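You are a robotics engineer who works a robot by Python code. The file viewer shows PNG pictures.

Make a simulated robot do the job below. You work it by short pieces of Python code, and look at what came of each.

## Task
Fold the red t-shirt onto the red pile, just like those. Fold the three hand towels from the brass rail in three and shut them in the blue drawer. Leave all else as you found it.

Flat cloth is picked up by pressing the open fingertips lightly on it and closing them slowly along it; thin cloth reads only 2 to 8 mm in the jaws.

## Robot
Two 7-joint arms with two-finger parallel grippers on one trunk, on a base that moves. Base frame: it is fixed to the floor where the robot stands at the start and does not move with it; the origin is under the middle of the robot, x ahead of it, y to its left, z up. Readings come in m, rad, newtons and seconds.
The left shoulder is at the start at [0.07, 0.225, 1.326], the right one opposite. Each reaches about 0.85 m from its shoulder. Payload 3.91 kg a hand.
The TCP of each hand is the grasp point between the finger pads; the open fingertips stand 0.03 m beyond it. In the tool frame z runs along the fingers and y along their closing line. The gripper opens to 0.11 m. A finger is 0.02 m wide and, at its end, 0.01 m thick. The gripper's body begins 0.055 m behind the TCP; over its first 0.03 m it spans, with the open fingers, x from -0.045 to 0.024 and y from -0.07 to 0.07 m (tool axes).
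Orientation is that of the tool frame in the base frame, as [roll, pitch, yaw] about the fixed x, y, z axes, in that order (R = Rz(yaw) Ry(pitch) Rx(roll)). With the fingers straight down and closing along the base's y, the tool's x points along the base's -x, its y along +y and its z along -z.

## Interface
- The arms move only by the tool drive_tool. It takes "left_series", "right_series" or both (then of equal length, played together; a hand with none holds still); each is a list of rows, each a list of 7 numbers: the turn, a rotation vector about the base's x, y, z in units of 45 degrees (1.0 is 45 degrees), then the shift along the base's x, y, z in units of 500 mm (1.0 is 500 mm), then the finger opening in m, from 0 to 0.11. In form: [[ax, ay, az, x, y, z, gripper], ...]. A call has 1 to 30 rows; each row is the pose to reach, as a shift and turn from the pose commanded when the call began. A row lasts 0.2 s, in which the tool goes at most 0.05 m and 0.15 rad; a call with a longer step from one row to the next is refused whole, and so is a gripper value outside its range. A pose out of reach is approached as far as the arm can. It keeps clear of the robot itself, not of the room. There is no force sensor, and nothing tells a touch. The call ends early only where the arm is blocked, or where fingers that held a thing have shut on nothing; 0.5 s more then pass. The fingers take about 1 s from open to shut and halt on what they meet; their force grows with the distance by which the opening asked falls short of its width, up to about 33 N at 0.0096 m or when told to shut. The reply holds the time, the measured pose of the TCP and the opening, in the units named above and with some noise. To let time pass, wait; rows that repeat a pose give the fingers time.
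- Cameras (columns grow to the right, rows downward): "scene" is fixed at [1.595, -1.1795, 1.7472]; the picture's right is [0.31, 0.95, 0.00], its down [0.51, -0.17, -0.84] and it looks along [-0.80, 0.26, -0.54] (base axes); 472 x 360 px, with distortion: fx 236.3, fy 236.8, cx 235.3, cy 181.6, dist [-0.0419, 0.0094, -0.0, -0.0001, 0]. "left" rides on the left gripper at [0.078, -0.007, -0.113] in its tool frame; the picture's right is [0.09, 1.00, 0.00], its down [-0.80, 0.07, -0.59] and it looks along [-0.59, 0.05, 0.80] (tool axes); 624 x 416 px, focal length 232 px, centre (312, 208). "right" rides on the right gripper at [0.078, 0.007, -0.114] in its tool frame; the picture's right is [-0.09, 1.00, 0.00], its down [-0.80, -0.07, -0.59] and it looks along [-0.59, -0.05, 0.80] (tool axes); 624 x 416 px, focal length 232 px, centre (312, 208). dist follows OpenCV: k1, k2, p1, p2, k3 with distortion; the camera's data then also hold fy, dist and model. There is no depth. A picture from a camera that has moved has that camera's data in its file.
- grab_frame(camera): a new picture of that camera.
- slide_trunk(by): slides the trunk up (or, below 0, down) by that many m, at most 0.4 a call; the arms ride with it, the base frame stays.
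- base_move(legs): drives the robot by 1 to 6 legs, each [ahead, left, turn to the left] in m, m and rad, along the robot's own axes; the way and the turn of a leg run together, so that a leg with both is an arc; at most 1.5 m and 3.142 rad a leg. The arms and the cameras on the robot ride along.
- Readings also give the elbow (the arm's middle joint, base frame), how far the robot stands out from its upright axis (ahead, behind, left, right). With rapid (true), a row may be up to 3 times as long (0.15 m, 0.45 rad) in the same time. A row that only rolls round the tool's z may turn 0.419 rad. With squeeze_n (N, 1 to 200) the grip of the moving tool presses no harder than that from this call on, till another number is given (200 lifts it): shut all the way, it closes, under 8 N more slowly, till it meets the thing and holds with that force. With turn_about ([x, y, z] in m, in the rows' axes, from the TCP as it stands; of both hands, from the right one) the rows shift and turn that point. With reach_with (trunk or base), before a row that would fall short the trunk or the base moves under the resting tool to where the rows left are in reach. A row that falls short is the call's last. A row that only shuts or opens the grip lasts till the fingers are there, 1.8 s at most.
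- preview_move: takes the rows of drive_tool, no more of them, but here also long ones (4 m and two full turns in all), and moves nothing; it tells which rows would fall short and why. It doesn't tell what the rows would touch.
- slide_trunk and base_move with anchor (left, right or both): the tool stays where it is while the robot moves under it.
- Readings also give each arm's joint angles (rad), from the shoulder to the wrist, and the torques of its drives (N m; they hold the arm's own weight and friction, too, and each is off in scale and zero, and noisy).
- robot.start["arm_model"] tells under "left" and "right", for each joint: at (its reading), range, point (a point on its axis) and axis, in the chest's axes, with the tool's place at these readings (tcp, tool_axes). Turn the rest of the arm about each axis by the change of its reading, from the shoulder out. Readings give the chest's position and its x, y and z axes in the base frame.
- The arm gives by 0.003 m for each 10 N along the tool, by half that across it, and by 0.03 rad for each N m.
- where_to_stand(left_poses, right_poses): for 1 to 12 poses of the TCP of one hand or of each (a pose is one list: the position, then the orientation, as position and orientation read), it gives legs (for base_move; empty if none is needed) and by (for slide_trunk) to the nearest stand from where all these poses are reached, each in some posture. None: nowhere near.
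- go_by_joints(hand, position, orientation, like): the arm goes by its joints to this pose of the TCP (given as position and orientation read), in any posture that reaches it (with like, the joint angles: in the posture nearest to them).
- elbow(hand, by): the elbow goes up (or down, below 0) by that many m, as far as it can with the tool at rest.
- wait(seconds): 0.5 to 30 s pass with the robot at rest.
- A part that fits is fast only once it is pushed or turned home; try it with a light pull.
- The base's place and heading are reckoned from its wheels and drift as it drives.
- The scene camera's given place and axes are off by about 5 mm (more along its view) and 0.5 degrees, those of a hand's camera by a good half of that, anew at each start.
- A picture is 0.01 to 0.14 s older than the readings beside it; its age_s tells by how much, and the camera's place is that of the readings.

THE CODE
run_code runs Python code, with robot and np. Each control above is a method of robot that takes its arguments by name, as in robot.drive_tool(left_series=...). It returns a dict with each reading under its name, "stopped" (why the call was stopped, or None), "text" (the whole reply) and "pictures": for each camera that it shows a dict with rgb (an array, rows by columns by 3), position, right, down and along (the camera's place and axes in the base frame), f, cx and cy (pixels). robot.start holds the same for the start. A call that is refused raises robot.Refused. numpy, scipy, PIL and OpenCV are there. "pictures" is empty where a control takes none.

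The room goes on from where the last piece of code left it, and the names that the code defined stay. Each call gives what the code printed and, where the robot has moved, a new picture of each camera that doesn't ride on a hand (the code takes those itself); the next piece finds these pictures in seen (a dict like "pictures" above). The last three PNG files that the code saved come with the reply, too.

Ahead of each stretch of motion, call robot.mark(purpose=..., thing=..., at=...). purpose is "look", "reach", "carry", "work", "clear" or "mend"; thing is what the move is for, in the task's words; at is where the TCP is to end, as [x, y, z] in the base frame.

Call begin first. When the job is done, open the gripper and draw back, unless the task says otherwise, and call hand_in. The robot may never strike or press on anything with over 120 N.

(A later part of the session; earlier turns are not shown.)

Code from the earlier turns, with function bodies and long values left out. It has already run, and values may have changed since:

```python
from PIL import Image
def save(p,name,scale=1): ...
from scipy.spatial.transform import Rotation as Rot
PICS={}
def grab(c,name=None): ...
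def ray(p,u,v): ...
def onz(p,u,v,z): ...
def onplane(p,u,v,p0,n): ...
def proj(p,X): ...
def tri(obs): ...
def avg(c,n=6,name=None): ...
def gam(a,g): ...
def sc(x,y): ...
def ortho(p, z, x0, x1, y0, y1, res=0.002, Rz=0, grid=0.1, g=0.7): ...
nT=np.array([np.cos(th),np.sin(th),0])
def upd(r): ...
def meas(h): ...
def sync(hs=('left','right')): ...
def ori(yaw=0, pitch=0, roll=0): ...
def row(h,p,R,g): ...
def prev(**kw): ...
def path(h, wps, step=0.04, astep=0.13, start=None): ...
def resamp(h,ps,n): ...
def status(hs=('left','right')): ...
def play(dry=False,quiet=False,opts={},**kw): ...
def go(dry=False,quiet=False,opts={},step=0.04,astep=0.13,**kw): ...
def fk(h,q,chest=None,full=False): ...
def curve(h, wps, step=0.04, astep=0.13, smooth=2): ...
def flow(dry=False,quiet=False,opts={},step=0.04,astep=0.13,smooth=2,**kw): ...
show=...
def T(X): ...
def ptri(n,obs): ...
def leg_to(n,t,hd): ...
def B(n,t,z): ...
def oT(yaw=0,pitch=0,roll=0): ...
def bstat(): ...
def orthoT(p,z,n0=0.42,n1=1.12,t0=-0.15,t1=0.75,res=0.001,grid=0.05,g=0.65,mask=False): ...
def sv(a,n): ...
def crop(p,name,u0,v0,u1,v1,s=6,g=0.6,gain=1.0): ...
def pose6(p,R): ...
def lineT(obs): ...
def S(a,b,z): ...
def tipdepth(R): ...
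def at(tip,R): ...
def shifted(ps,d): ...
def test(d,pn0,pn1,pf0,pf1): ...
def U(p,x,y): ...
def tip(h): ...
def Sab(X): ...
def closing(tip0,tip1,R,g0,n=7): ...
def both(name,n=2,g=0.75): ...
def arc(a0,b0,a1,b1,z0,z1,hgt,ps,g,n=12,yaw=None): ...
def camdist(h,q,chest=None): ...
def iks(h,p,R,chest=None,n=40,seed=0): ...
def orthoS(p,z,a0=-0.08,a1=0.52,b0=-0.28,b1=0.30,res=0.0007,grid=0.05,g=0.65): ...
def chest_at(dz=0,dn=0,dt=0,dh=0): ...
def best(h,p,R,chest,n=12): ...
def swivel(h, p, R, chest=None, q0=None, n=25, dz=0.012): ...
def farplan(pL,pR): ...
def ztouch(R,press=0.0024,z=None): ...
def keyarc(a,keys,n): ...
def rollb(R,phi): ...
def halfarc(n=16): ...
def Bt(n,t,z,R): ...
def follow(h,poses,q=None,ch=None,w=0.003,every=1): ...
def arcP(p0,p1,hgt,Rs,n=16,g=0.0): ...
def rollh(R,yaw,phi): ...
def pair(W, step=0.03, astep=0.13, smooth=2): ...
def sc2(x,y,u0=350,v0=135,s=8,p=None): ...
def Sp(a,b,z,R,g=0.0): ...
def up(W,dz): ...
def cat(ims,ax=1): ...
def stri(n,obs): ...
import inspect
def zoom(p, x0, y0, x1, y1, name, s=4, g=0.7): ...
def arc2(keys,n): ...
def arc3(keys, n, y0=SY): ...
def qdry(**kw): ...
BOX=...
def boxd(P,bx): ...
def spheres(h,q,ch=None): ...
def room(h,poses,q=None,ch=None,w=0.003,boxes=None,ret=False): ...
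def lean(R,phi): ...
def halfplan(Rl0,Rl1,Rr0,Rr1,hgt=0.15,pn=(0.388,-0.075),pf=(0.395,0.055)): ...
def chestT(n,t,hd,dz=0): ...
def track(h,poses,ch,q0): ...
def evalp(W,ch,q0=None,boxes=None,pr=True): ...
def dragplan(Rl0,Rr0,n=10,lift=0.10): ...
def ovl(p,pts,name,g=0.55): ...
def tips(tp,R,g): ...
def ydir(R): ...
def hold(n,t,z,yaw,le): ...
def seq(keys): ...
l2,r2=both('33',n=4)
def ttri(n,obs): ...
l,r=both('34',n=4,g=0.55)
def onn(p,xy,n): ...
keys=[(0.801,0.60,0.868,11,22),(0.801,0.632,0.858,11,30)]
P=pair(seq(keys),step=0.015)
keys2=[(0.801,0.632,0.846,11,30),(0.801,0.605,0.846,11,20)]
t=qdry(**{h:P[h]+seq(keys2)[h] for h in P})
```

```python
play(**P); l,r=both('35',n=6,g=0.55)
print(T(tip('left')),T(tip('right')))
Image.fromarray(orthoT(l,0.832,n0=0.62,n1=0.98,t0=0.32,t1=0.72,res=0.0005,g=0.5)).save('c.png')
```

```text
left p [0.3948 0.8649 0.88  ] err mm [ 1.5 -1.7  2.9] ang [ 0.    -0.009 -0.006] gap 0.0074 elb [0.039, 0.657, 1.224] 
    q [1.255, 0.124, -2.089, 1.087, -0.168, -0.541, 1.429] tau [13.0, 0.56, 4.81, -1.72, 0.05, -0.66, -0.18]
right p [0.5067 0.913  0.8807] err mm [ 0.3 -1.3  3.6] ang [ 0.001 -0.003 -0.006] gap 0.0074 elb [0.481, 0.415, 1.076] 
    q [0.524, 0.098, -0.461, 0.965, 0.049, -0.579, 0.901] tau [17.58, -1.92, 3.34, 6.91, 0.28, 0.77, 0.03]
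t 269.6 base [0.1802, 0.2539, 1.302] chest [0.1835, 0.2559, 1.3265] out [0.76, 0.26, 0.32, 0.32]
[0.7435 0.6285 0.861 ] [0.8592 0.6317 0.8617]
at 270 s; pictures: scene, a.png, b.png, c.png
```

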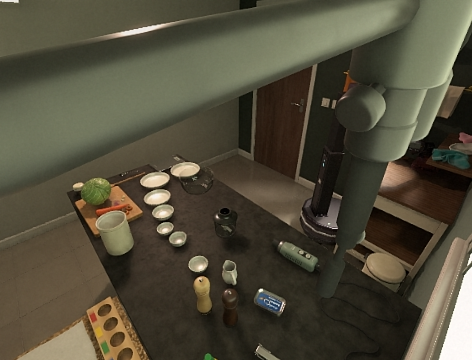

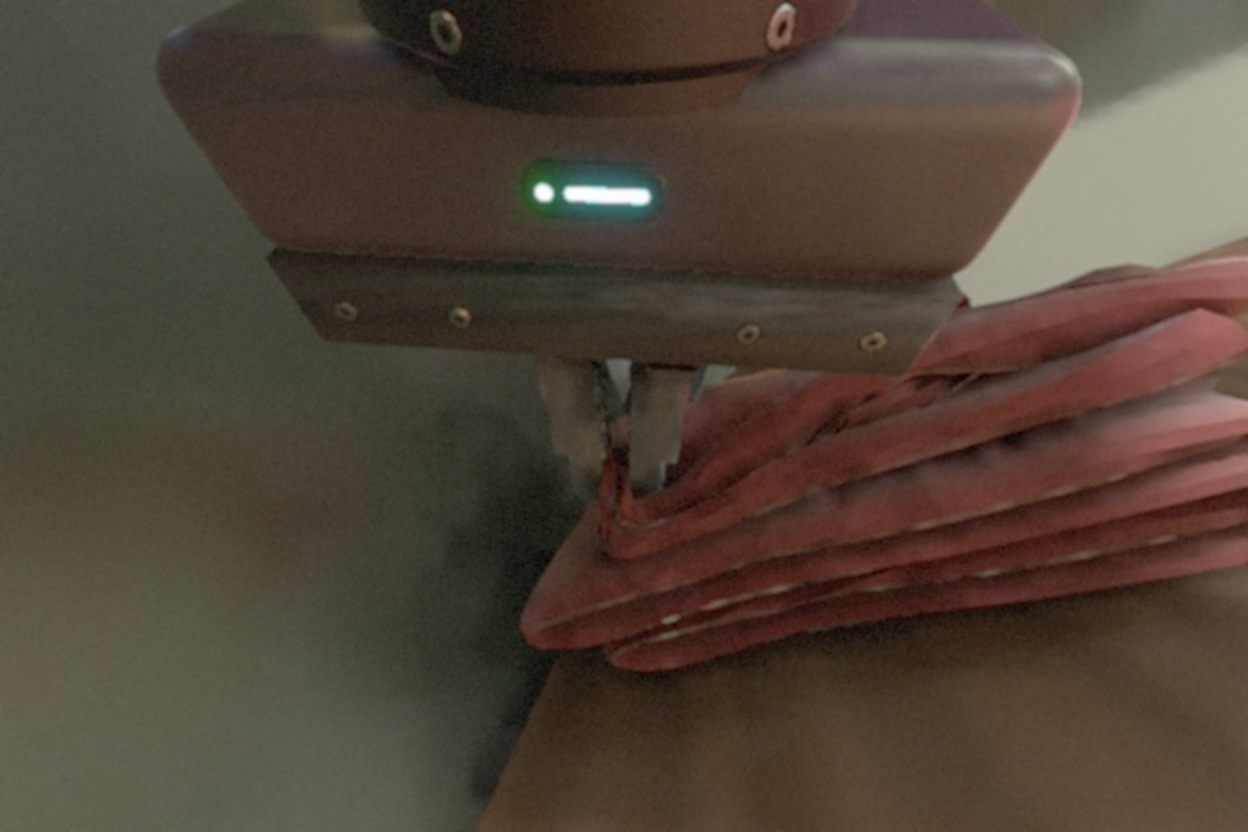

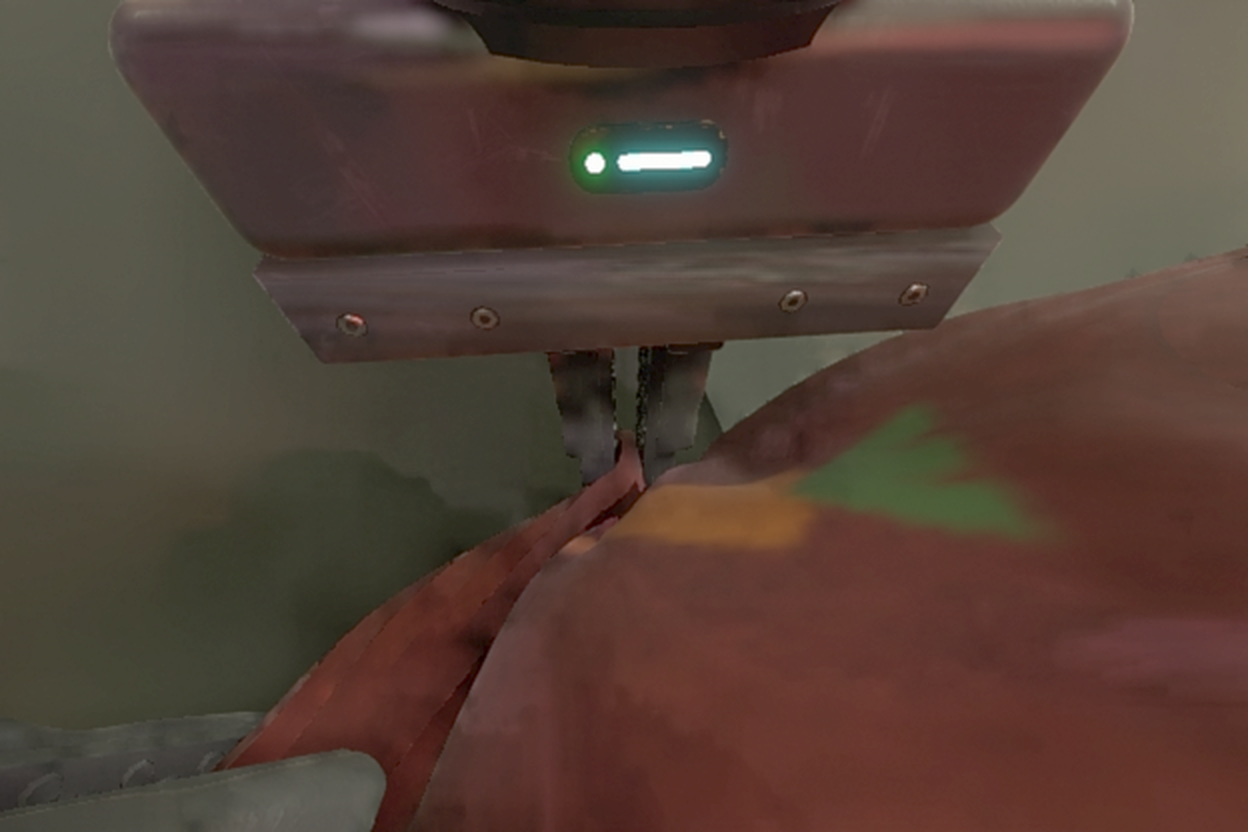

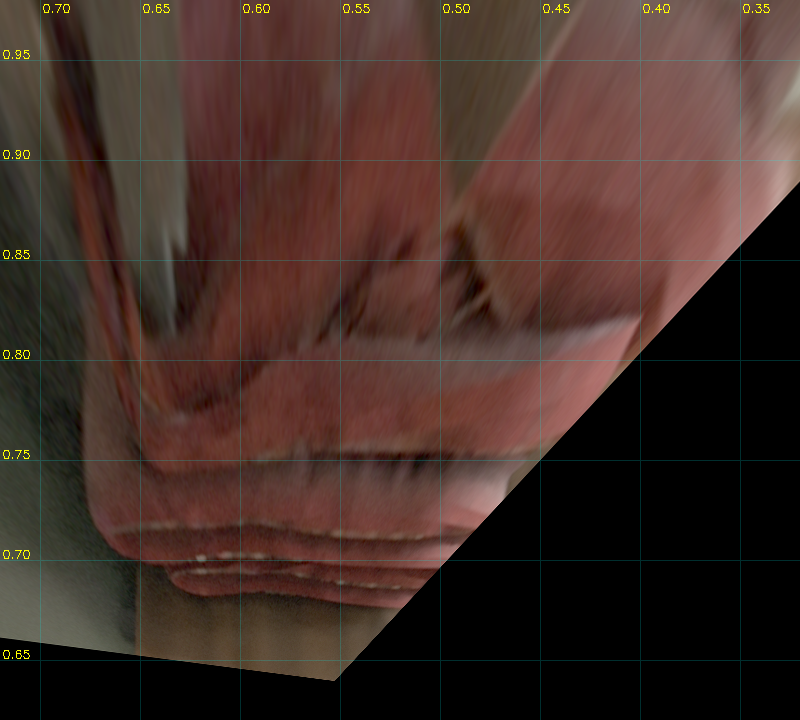

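```python
keys=[(0.801,0.618,0.859,11,28),(0.800,0.602,0.859,11,24)]
P=pair(seq(keys),step=0.007)
t=qdry(**P);print(len(P['left']),t)
robot.mark(purpose='mend',thing='red pile (ease its top shirt back square)',at=[float(x) for x in P['left'][-1][0]])
play(**P); l,r=both('36',n=6,g=0.55)
print(T(tip('left')),T(tip('right')))
Image.fromarray(orthoT(l,0.832,n0=0.62,n1=0.98,t0=0.32,t1=0.72,res=0.0005,g=0.5)).save('c.png')
```

```text
5 every row is in reach
left p [0.4031 0.8438 0.8808] err mm [-1.2  2.9  1.5] ang [ 0.013 -0.002  0.004] gap 0.0074 elb [0.033, 0.658, 1.223] 
    q [1.246, 0.143, -2.028, 1.147, -0.222, -0.538, 1.47] tau [11.94, -3.41, 6.22, 1.68, 0.5, 0.14, -0.12]
right p [0.5159 0.89   0.8819] err mm [-1.5  1.4  2. ] ang [ 0.003  0.002 -0.001] gap 0.0072 elb [0.495, 0.398, 1.071] 
    q [0.478, 0.159, -0.475, 1.091, 0.016, -0.728, 0.904] tau [15.34, 0.36, 5.05, 6.81, 0.76, -0.19, -0.09]
t 271.5 base [0.1801, 0.254, 1.303] chest [0.1832, 0.2585, 1.3266] out [0.73, 0.26, 0.33, 0.34]
[0.7419 0.6043 0.8607] [0.8576 0.605  0.861 ]
at 272 s; pictures: scene, a.png, b.png, c.png
```

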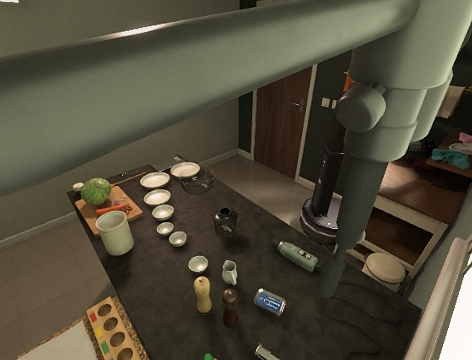

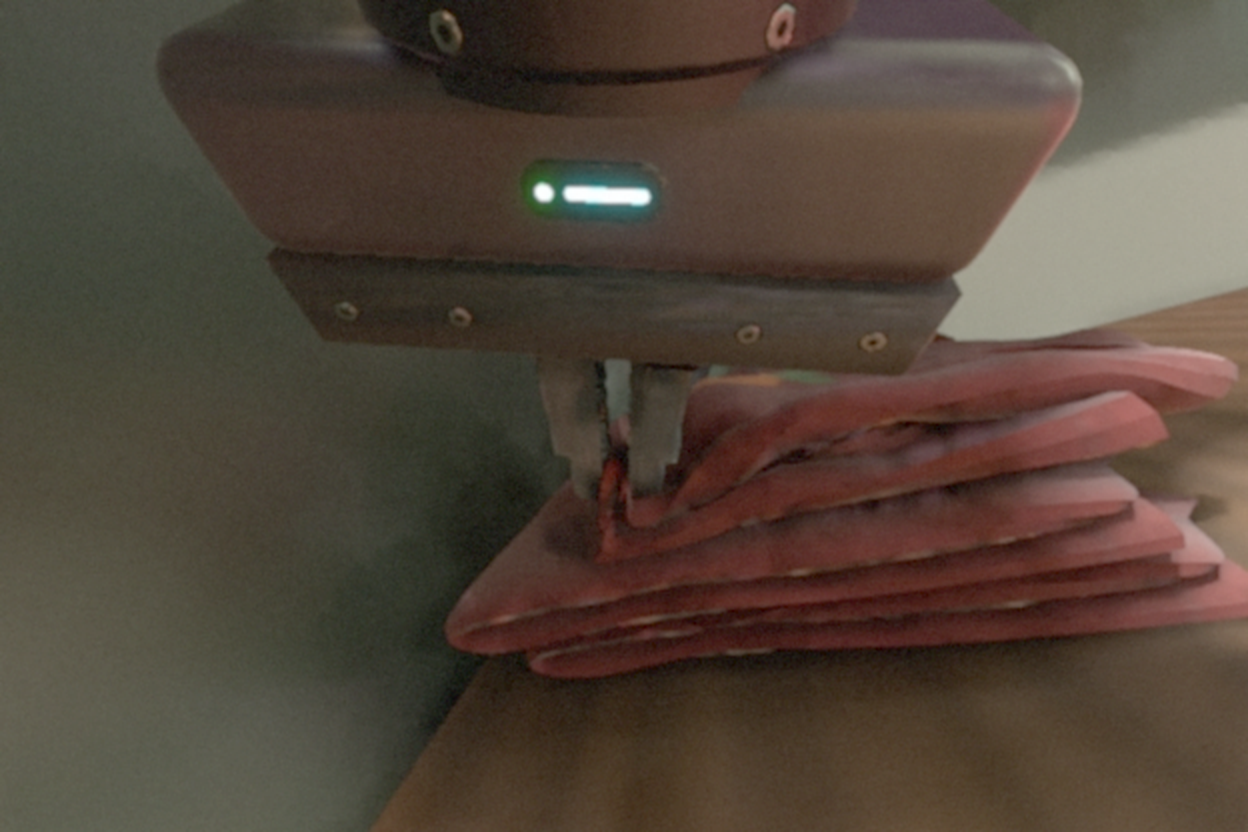

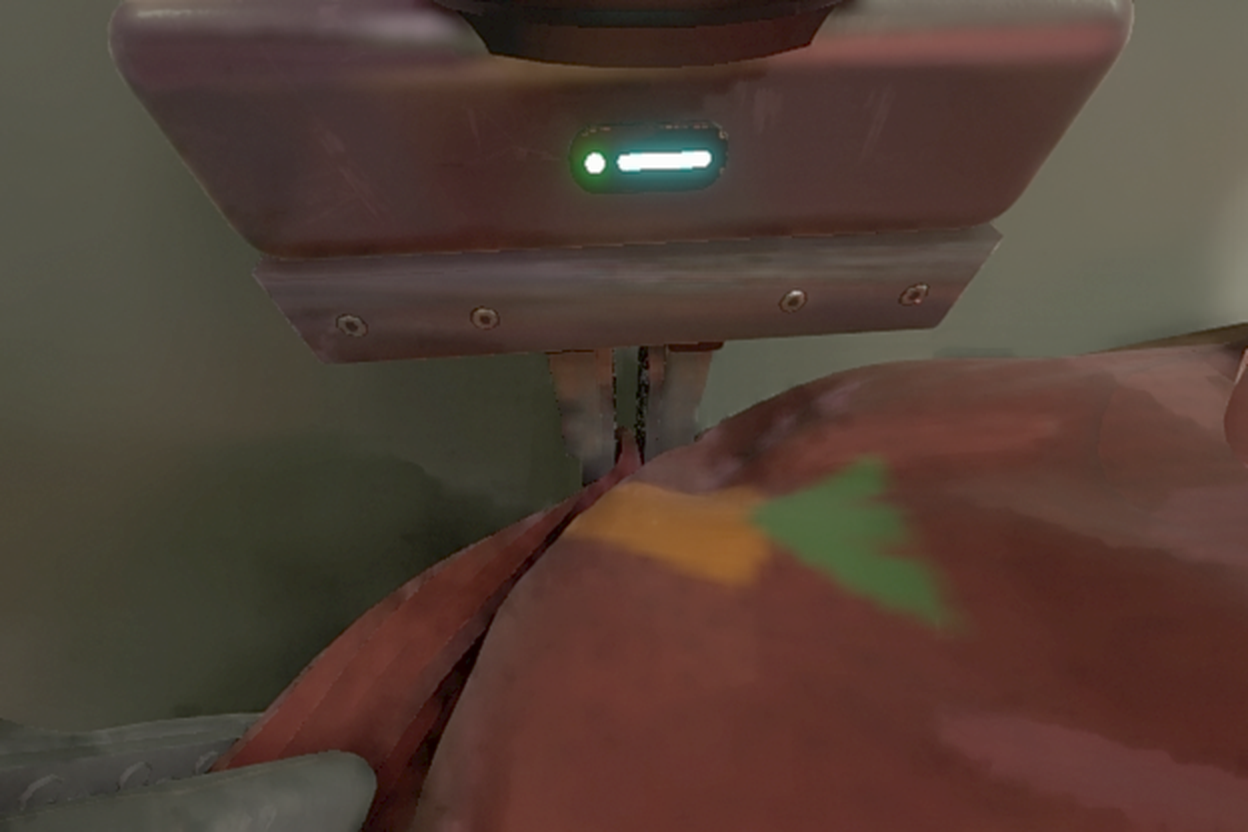

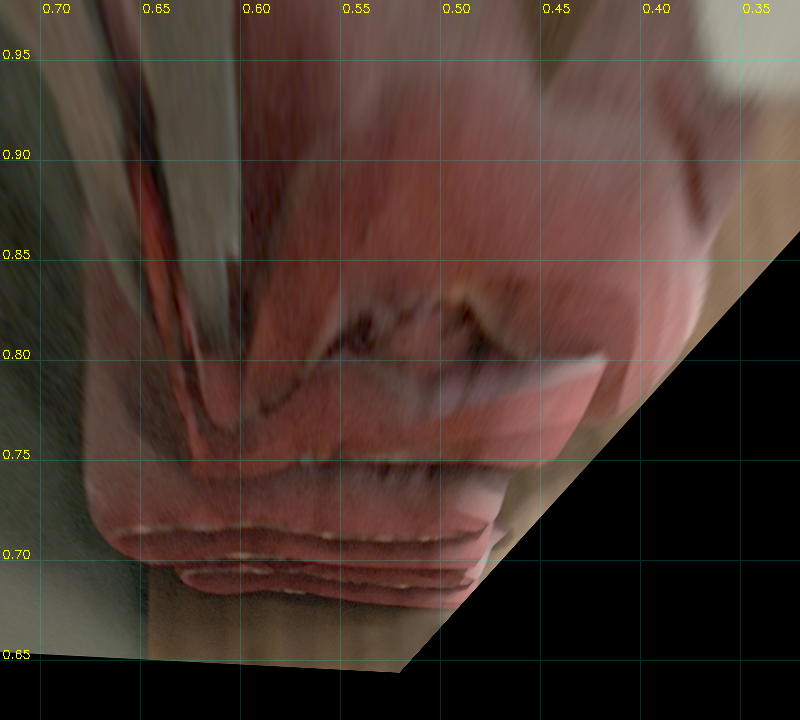

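```python
def holdg(n,t,z,yaw,le,g): return {h:(v[0],v[1],g) for h,v in hold(n,t,z,yaw,le).items()}
def seqg(keys):
    hs=[holdg(*k) for k in keys]; return {h:[x[h] for x in hs] for h in ('left','right')}
P=pair(seq([(0.799,0.612,0.865,11,26),(0.798,0.624,0.863,11,28)]),step=0.01,smooth=1)
O=seqg([(0.798,0.627,0.864,11,29,0.016),(0.798,0.631,0.866,11,30,0.024),(0.798,0.633,0.872,11,30,0.03),(0.798,0.633,0.884,11,30,0.03),(0.796,0.631,0.90,11,30,0.03),(0.79,0.62,0.92,11,27,0.03)])
L_={'left':[(at(B(0.70,0.565,0.945),rollh(oT(8,42),0,12)),rollh(oT(8,42),0,12),0.03)],'right':[(at(B(0.80,0.50,0.94),rollh(oT(42,38),0,10)),rollh(oT(42,38),0,10),0.03)]}
W={h:P[h]+O[h]+path(h,L_[h],0.035,0.1,start=O[h][-1]) for h in P}
n=max(len(v) for v in W.values())
for h in W:
    k=len(P[h])+len(O[h]); m=n-k
    W[h]=P[h]+O[h]+[( O[h][-1][0]+(L_[h][0][0]-O[h][-1][0])*i/m, Rot.from_rotvec((L_[h][0][1]*O[h][-1][1].inv()).as_rotvec()*i/m)*O[h][-1][1],0.03) for i in range(1,m+1)]
t=qdry(**W);print(n,t);room('left',W['left']);room('right',W['right'])
if 'fall short' not in t:
    robot.mark(purpose='carry',thing='red t-shirt (set down on the red pile)',at=[float(x) for x in P['left'][-1][0]])
    play(**P,quiet=True)
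    robot.mark(purpose='clear',thing='red t-shirt',at=[float(x) for x in W['left'][-1][0]])
    play(**{h:W[h][len(P[h]):] for h in W}); l,r=both('37',n=6,g=0.55)
    Image.fromarray(orthoT(l,0.85,n0=0.62,n1=0.98,t0=0.32,t1=0.72,res=0.0005,g=0.5)).save('c.png')
```

```text
13 every row is in reach
left {'wall': (0.011, 'upper', 12)}
right {'shelf': (0.058, 'hand', 12), 'wall': (0.042, 'hand', 5)}
left p [0.3804 0.7927 0.9672] err mm [-0.3 -0.1  1. ] ang [-0.    -0.005 -0.001] gap 0.0301 elb [-0.032, 0.673, 1.263] 
    q [1.365, 0.375, -1.869, 1.585, -0.457, -0.62, 1.653] tau [13.71, -2.0, 10.28, 1.69, 1.57, -0.2, -0.12]
right p [0.5079 0.7698 0.962 ] err mm [-0.3 -0.9  0.9] ang [0.002 0.002 0.001] gap 0.0298 elb [0.542, 0.286, 1.054] 
    q [0.14, 0.414, -0.407, 1.803, -0.11, -1.042, 0.848] tau [12.91, 0.35, 6.09, 8.44, 0.64, 0.65, -0.03]
t 275.4 base [0.1802, 0.2539, 1.303] chest [0.1837, 0.2568, 1.3267] out [0.62, 0.26, 0.39, 0.41]
at 277 s; pictures: scene, a.png, b.png, c.png
```

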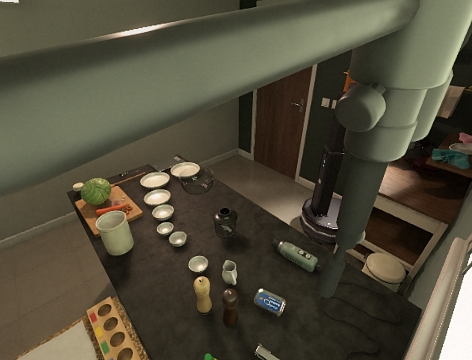

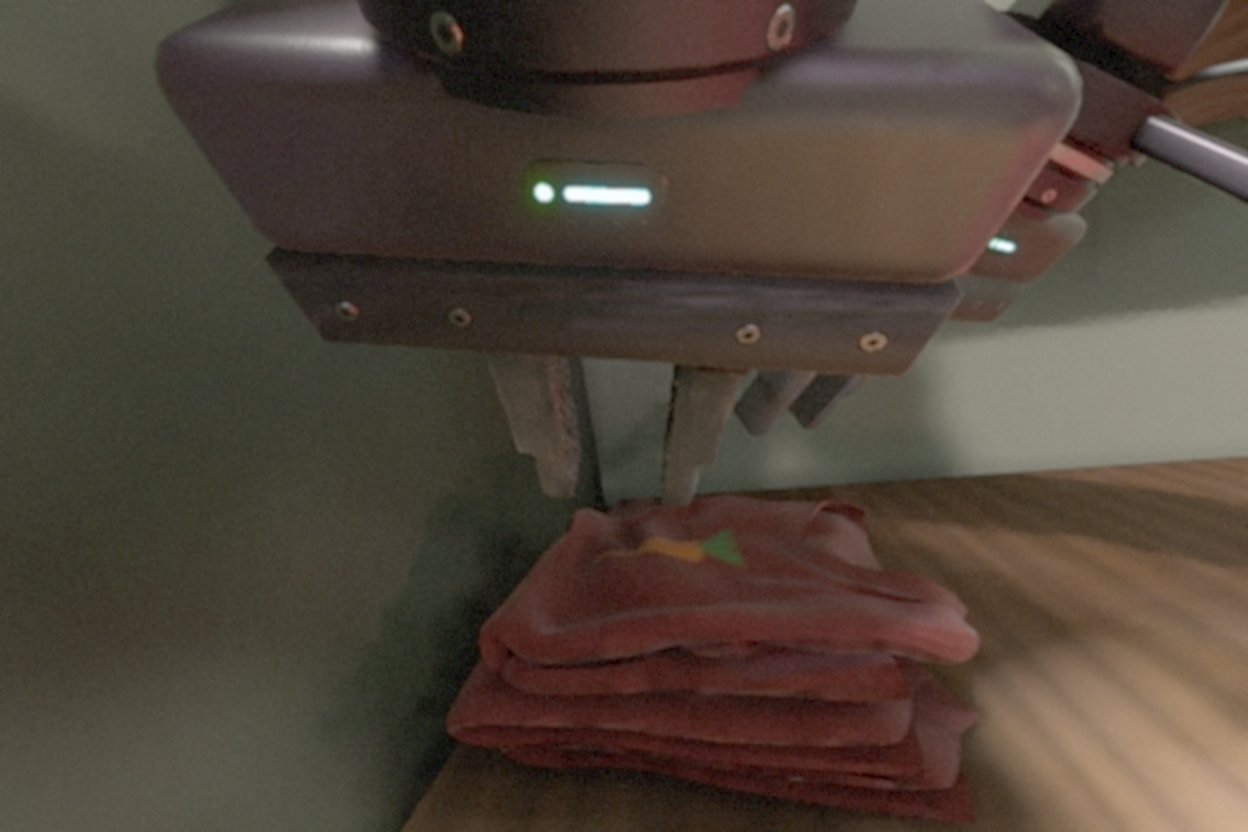

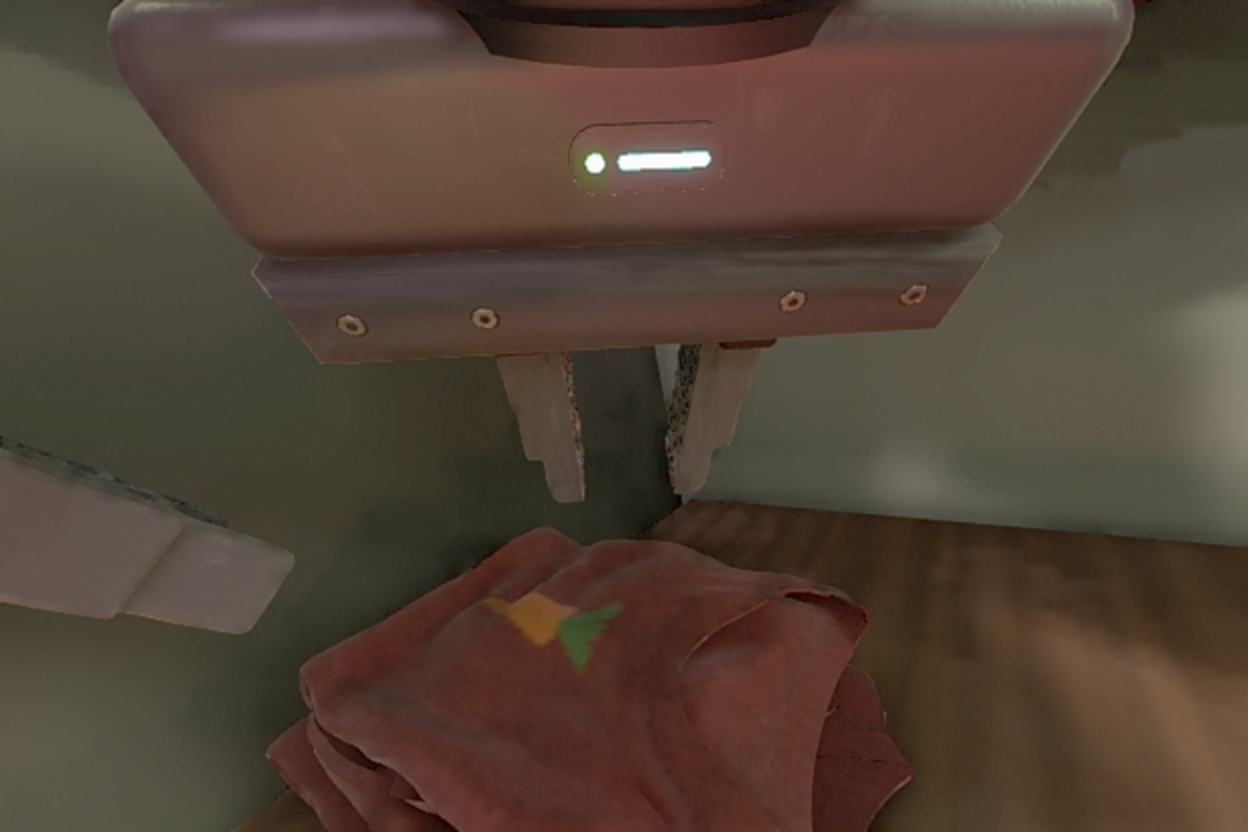

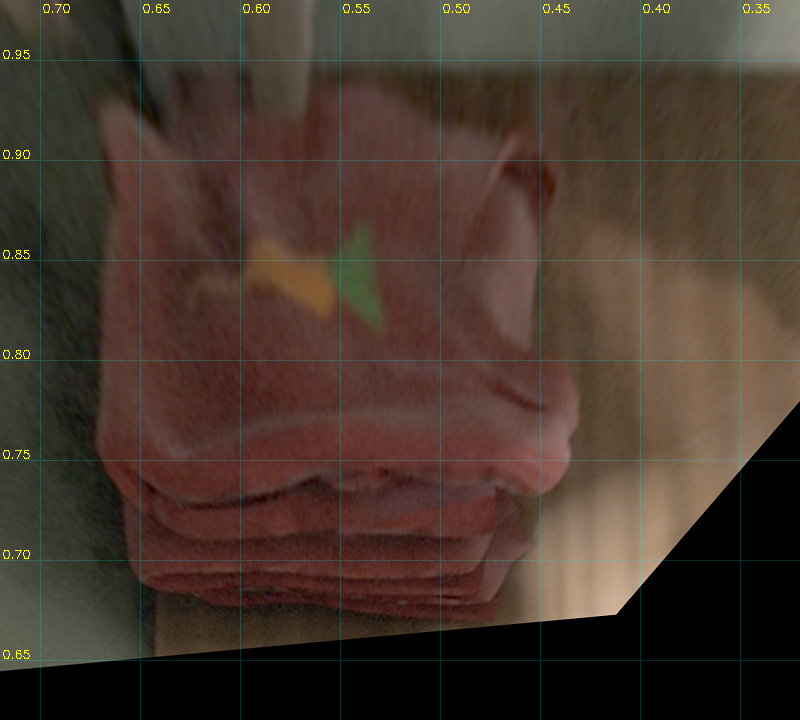

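```python
l=avg('left',12,'L37');r=avg('right',12,'R37')
ttri('carrot tip',[U(l,592,560),U(r,483,601)])
ttri('leaf far',[U(l,727,530),U(r,622,604)])
ttri('leaf near',[U(l,746,566),U(r,581,671)])
ttri('far fold corner',[U(l,580,509),U(r,545,528)])
ttri('near fold corner',[U(l,483,628),U(r,302,668)])
ttri('far collar',[U(l,864,511),U(r,866,612)])
ttri('far collar2',[U(l,822,505),U(r,783,594)])
ttri('pile near fold corner',[U(l,448,724),U(r,267,754)])
ttri('far hump',[U(l,725,496),U(r,650,541)])
ttri('sleeve bit',[U(l,683,646),U(r,405,799)])
zoom(l,420,470,1020,830,'a.png',2,g=0.5); zoom(r,240,490,940,832,'b.png',2,g=0.5)
S1=avg('scene',8); crop(S1,'c.png',390,135,460,195,s=12,g=0.45)
```

```text
carrot tip [0.8   0.617 0.865] [[-0.0, -0.0], [0.0, 0.0]]
leaf far [0.821 0.536 0.87 ] [[-0.2, -0.3], [0.1, 0.5]]
leaf near [0.783 0.527 0.866] [[-0.1, -0.2], [0.1, 0.3]]
far fold corner [0.872 0.646 0.87 ] [[-0.1, -0.1], [0.0, 0.2]]
near fold corner [0.724 0.648 0.871] [[-0.3, -0.9], [-0.0, 1.0]]
far collar [0.872 0.446 0.857] [[-0.1, -0.1], [0.1, 0.1]]
far collar2 [0.857 0.474 0.868] [[-0.3, -0.4], [0.3, 0.8]]
pile near fold corner [0.705 0.662 0.837] [[-0.4, -1.6], [-0.2, 1.7]]
far hump [0.85  0.536 0.884] [[0.6, 1.7], [-0.4, -2.4]]
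sleeve bit [0.724 0.555 0.858] [[-2.7, -4.7], [-0.1, 7.7]]
at 277 s; pictures: a.png, b.png, c.png
```

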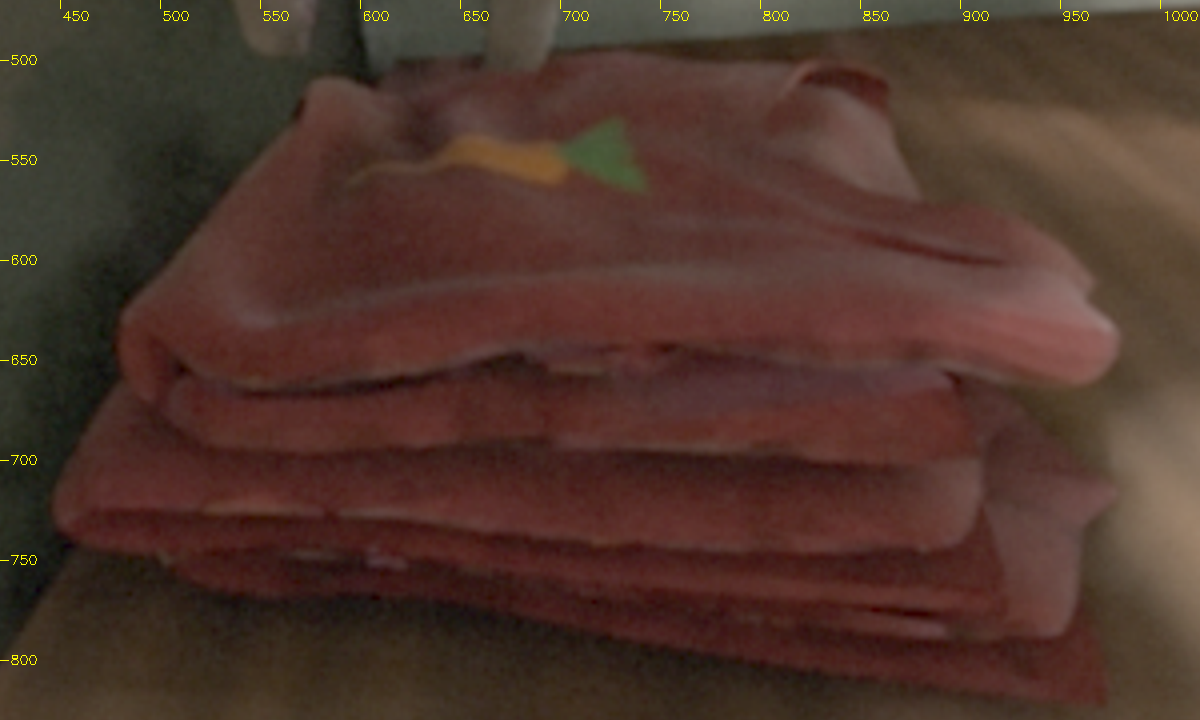

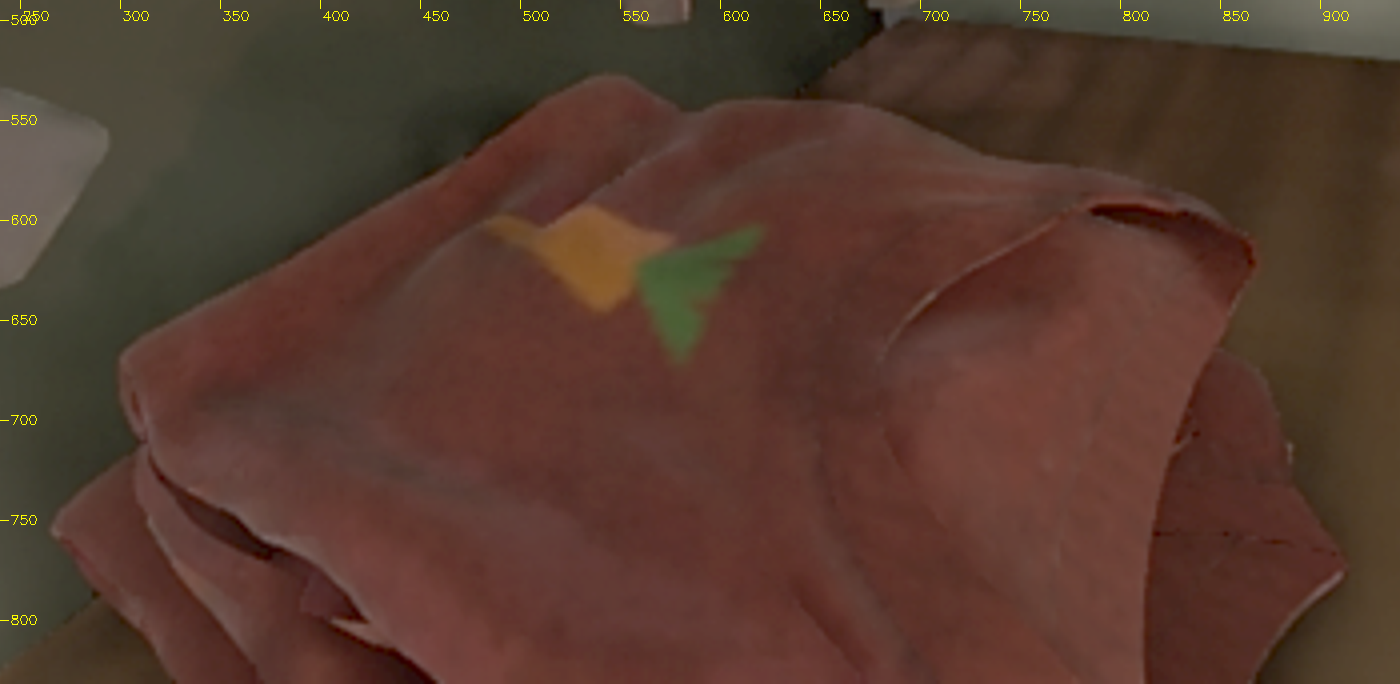

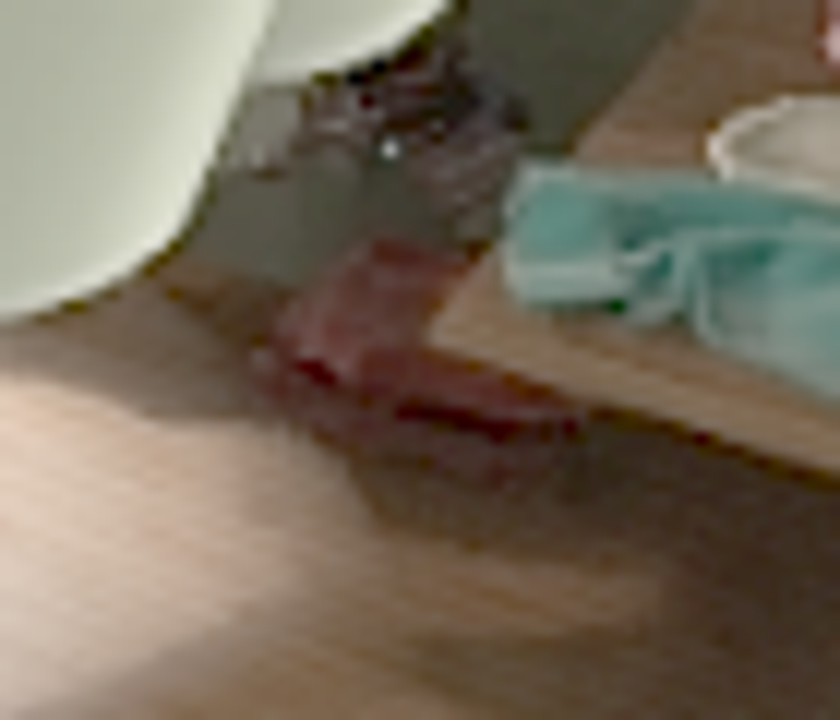

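```python
print({k:(T(np.array(p['position'])).round(2).tolist(),T(np.array(p['along'])).round(2).tolist()) for k,p in PICS.items() if k in ('L0','R0','L1','R1','L2','R2','L3','R3','L4','R4','L5','R5')})
print(list(PICS))
show(PICS['L0'],'a.png',rot=2,g=0.6);show(PICS['L4'],'b.png',rot=2,g=0.6);show(PICS['L5'],'c.png',rot=2,g=0.6)
```

```text
{'L0': ([0.37, 0.2, 0.95], [0.56, -0.2, -0.81]), 'R0': ([0.28, -0.1, 1.03], [0.51, -0.3, -0.81]), 'L1': ([0.51, 0.14, 1.24], [0.45, -0.63, -0.63]), 'R1': ([0.24, -0.47, 1.23], [0.81, 0.28, -0.52]), 'L2': ([0.53, 0.52, 1.24], [0.68, -0.39, -0.63]), 'R2': ([0.54, -0.16, 1.23], [0.62, 0.59, -0.52]), 'L3': ([0.39, 0.34, 1.0], [0.82, -0.12, -0.55]), 'R3': ([0.41, 0.06, 0.99], [0.8, -0.22, -0.56]), 'L4': ([0.39, 0.33, 0.91], [0.83, -0.12, -0.54]), 'R4': ([0.41, 0.06, 0.91], [0.81, -0.23, -0.54]), 'L5': ([0.39, 0.33, 0.91], [0.83, -0.12, -0.55]), 'R5': ([0.41, 0.07, 0.91], [0.81, -0.22, -0.55])}
['S0', 'L0', 'R0', 'L1', 'R1', 'L2', 'R2', 'L3', 'R3', 'L4', 'R4', 'L5', 'R5', 'L6', 'R6', 'L7', 'R7', 'L8', 'R8', 'L9', 'R9', 'L10', 'R10', 'L11', 'R11', 'S1', 'L12', 'R12', 'L13', 'R13', 'L14', 'R14', 'L15', 'R15', 'L16', 'R16', 'L17', 'R17', 'L18', 'R18', 'L19', 'R19', 'L20', 'R20', 'L21', 'R21', 'L22', 'R22', 'L23', 'R23', 'L24', 'R24', 'L25', 'R25', 'L26', 'R26', 'L27', 'R27', 'L28', 'R28', 'L29', 'R29', 'L30', 'R30', 'L31', 'R31', 'L32', 'R32', 'L33', 'R33', 'L34', 'R34', 'L35', 'R35', 'L36', 'R36', 'L37', 'R37', 'L38', 'R38', 'L39', 'R39', 'L40', 'R40', 'L41', 'R41', 'S20', 'S23']
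at 277 s; pictures: a.png, b.png, c.png
```

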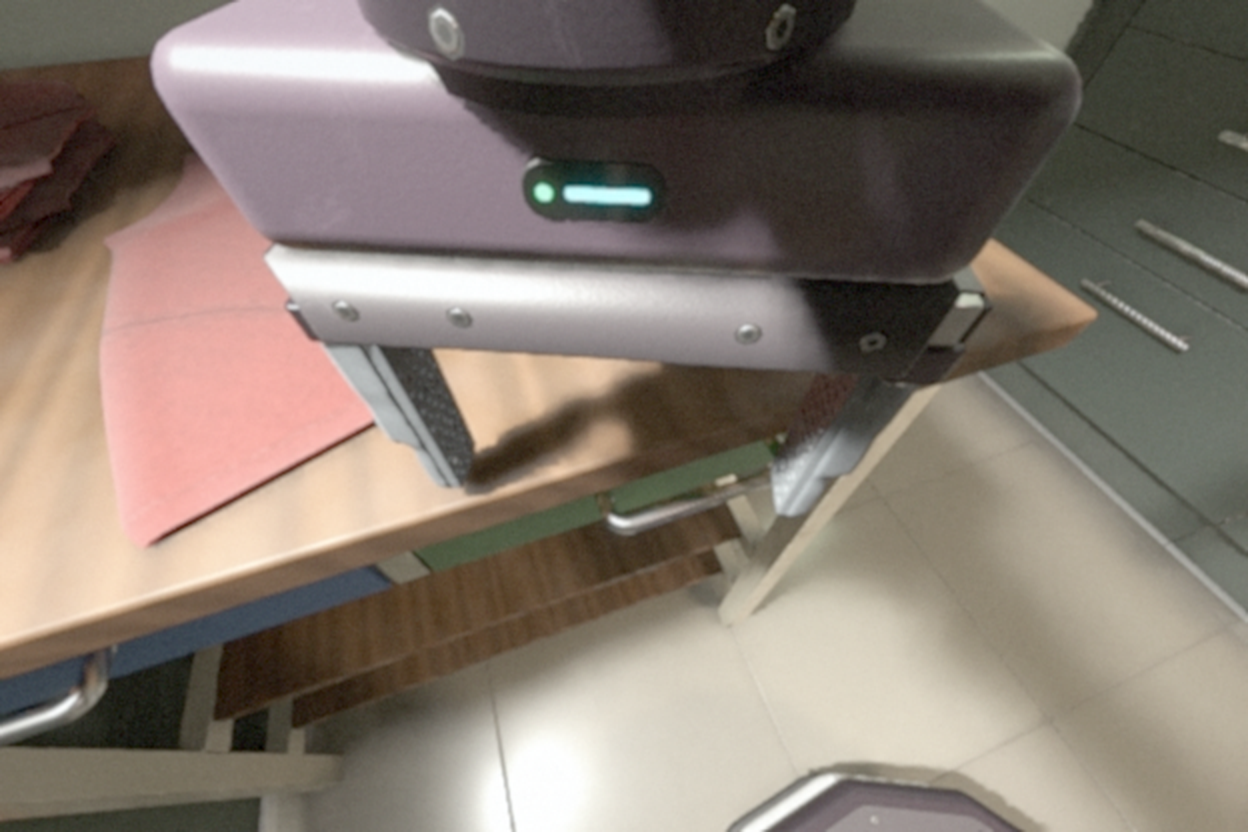

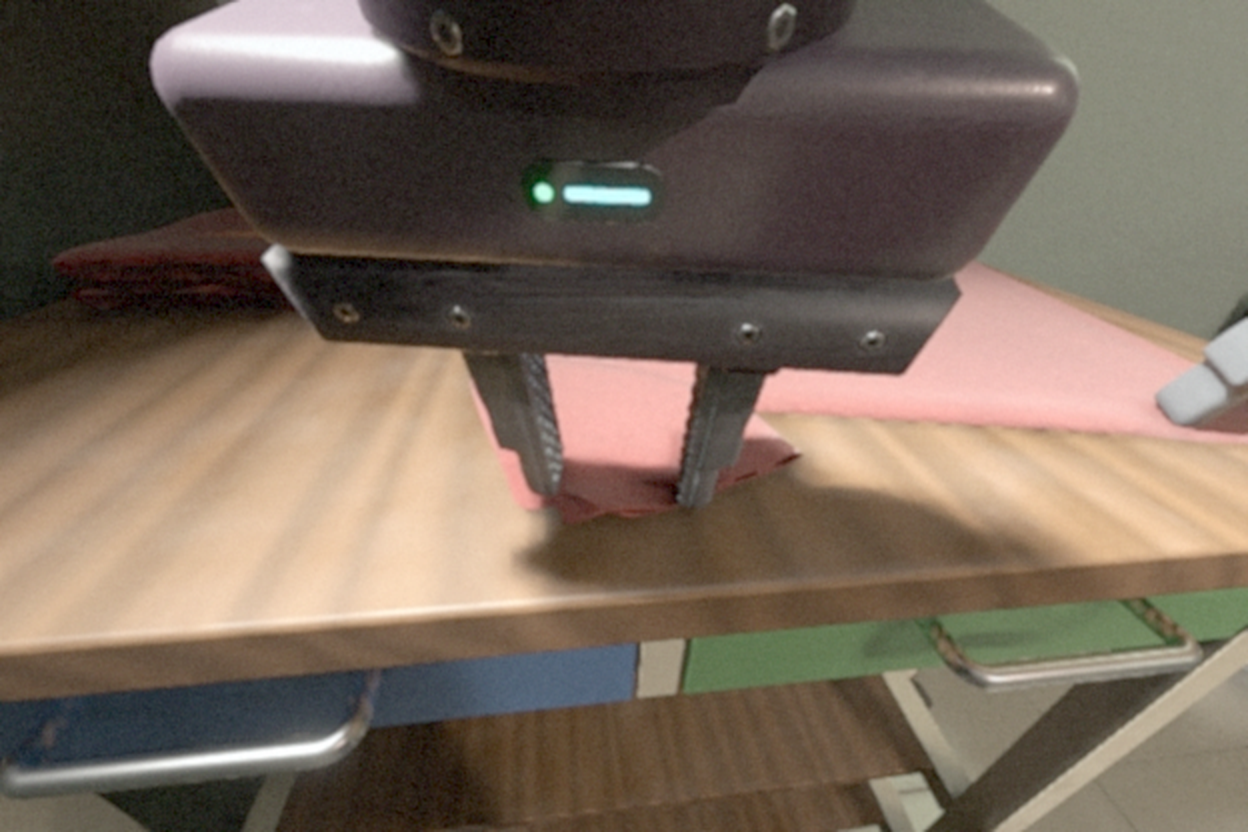

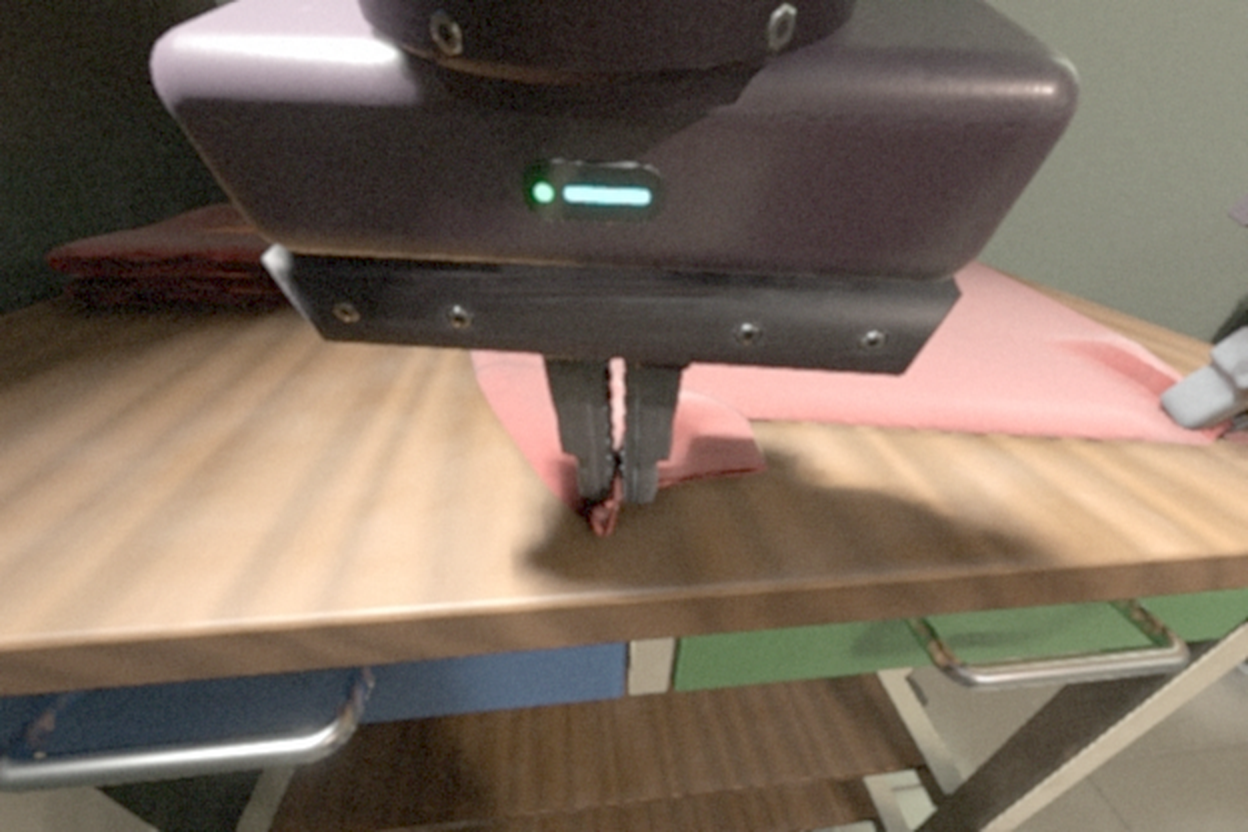

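```python
L0,L4=PICS['L0'],PICS['L4']
ttri('blue handle R corner',[U(L0,82,706),U(L4,340,748)])
ttri('blue bottom right',[U(L0,392,586),U(L4,636,699)])
ttri('green bottom left',[U(L0,433,572),U(L4,683,693)])
ttri('green handle L corner',[U(L0,620,524),U(L4,985,680)])
for xy in [(10,782),(340,748)]: print(T(onz(L4,*U(L4,*xy)[1:],0.726)))
show(PICS['R4'],'a.png',rot=2,g=0.6)
S0=PICS['S0']; crop(S0,'b.png',330,40,472,260,s=5,g=0.55)
crop(avg('scene',8),'c.png',330,40,472,260,s=5,g=0.55)
```

```text
blue handle R corner [0.474 0.422 0.714] [[0.7, 3.3], [0.6, -5.0]]
blue bottom right [0.502 0.307 0.666] [[0.6, 2.0], [-0.5, -2.9]]
green bottom left [0.503 0.283 0.666] [[0.6, 2.0], [-0.6, -2.9]]
green handle L corner [0.469 0.171 0.722] [[0.4, 1.2], [-1.0, -1.9]]
[0.4742 0.5179 0.726 ]
[0.4725 0.4176 0.726 ]
at 277 s; pictures: a.png, b.png, c.png
```

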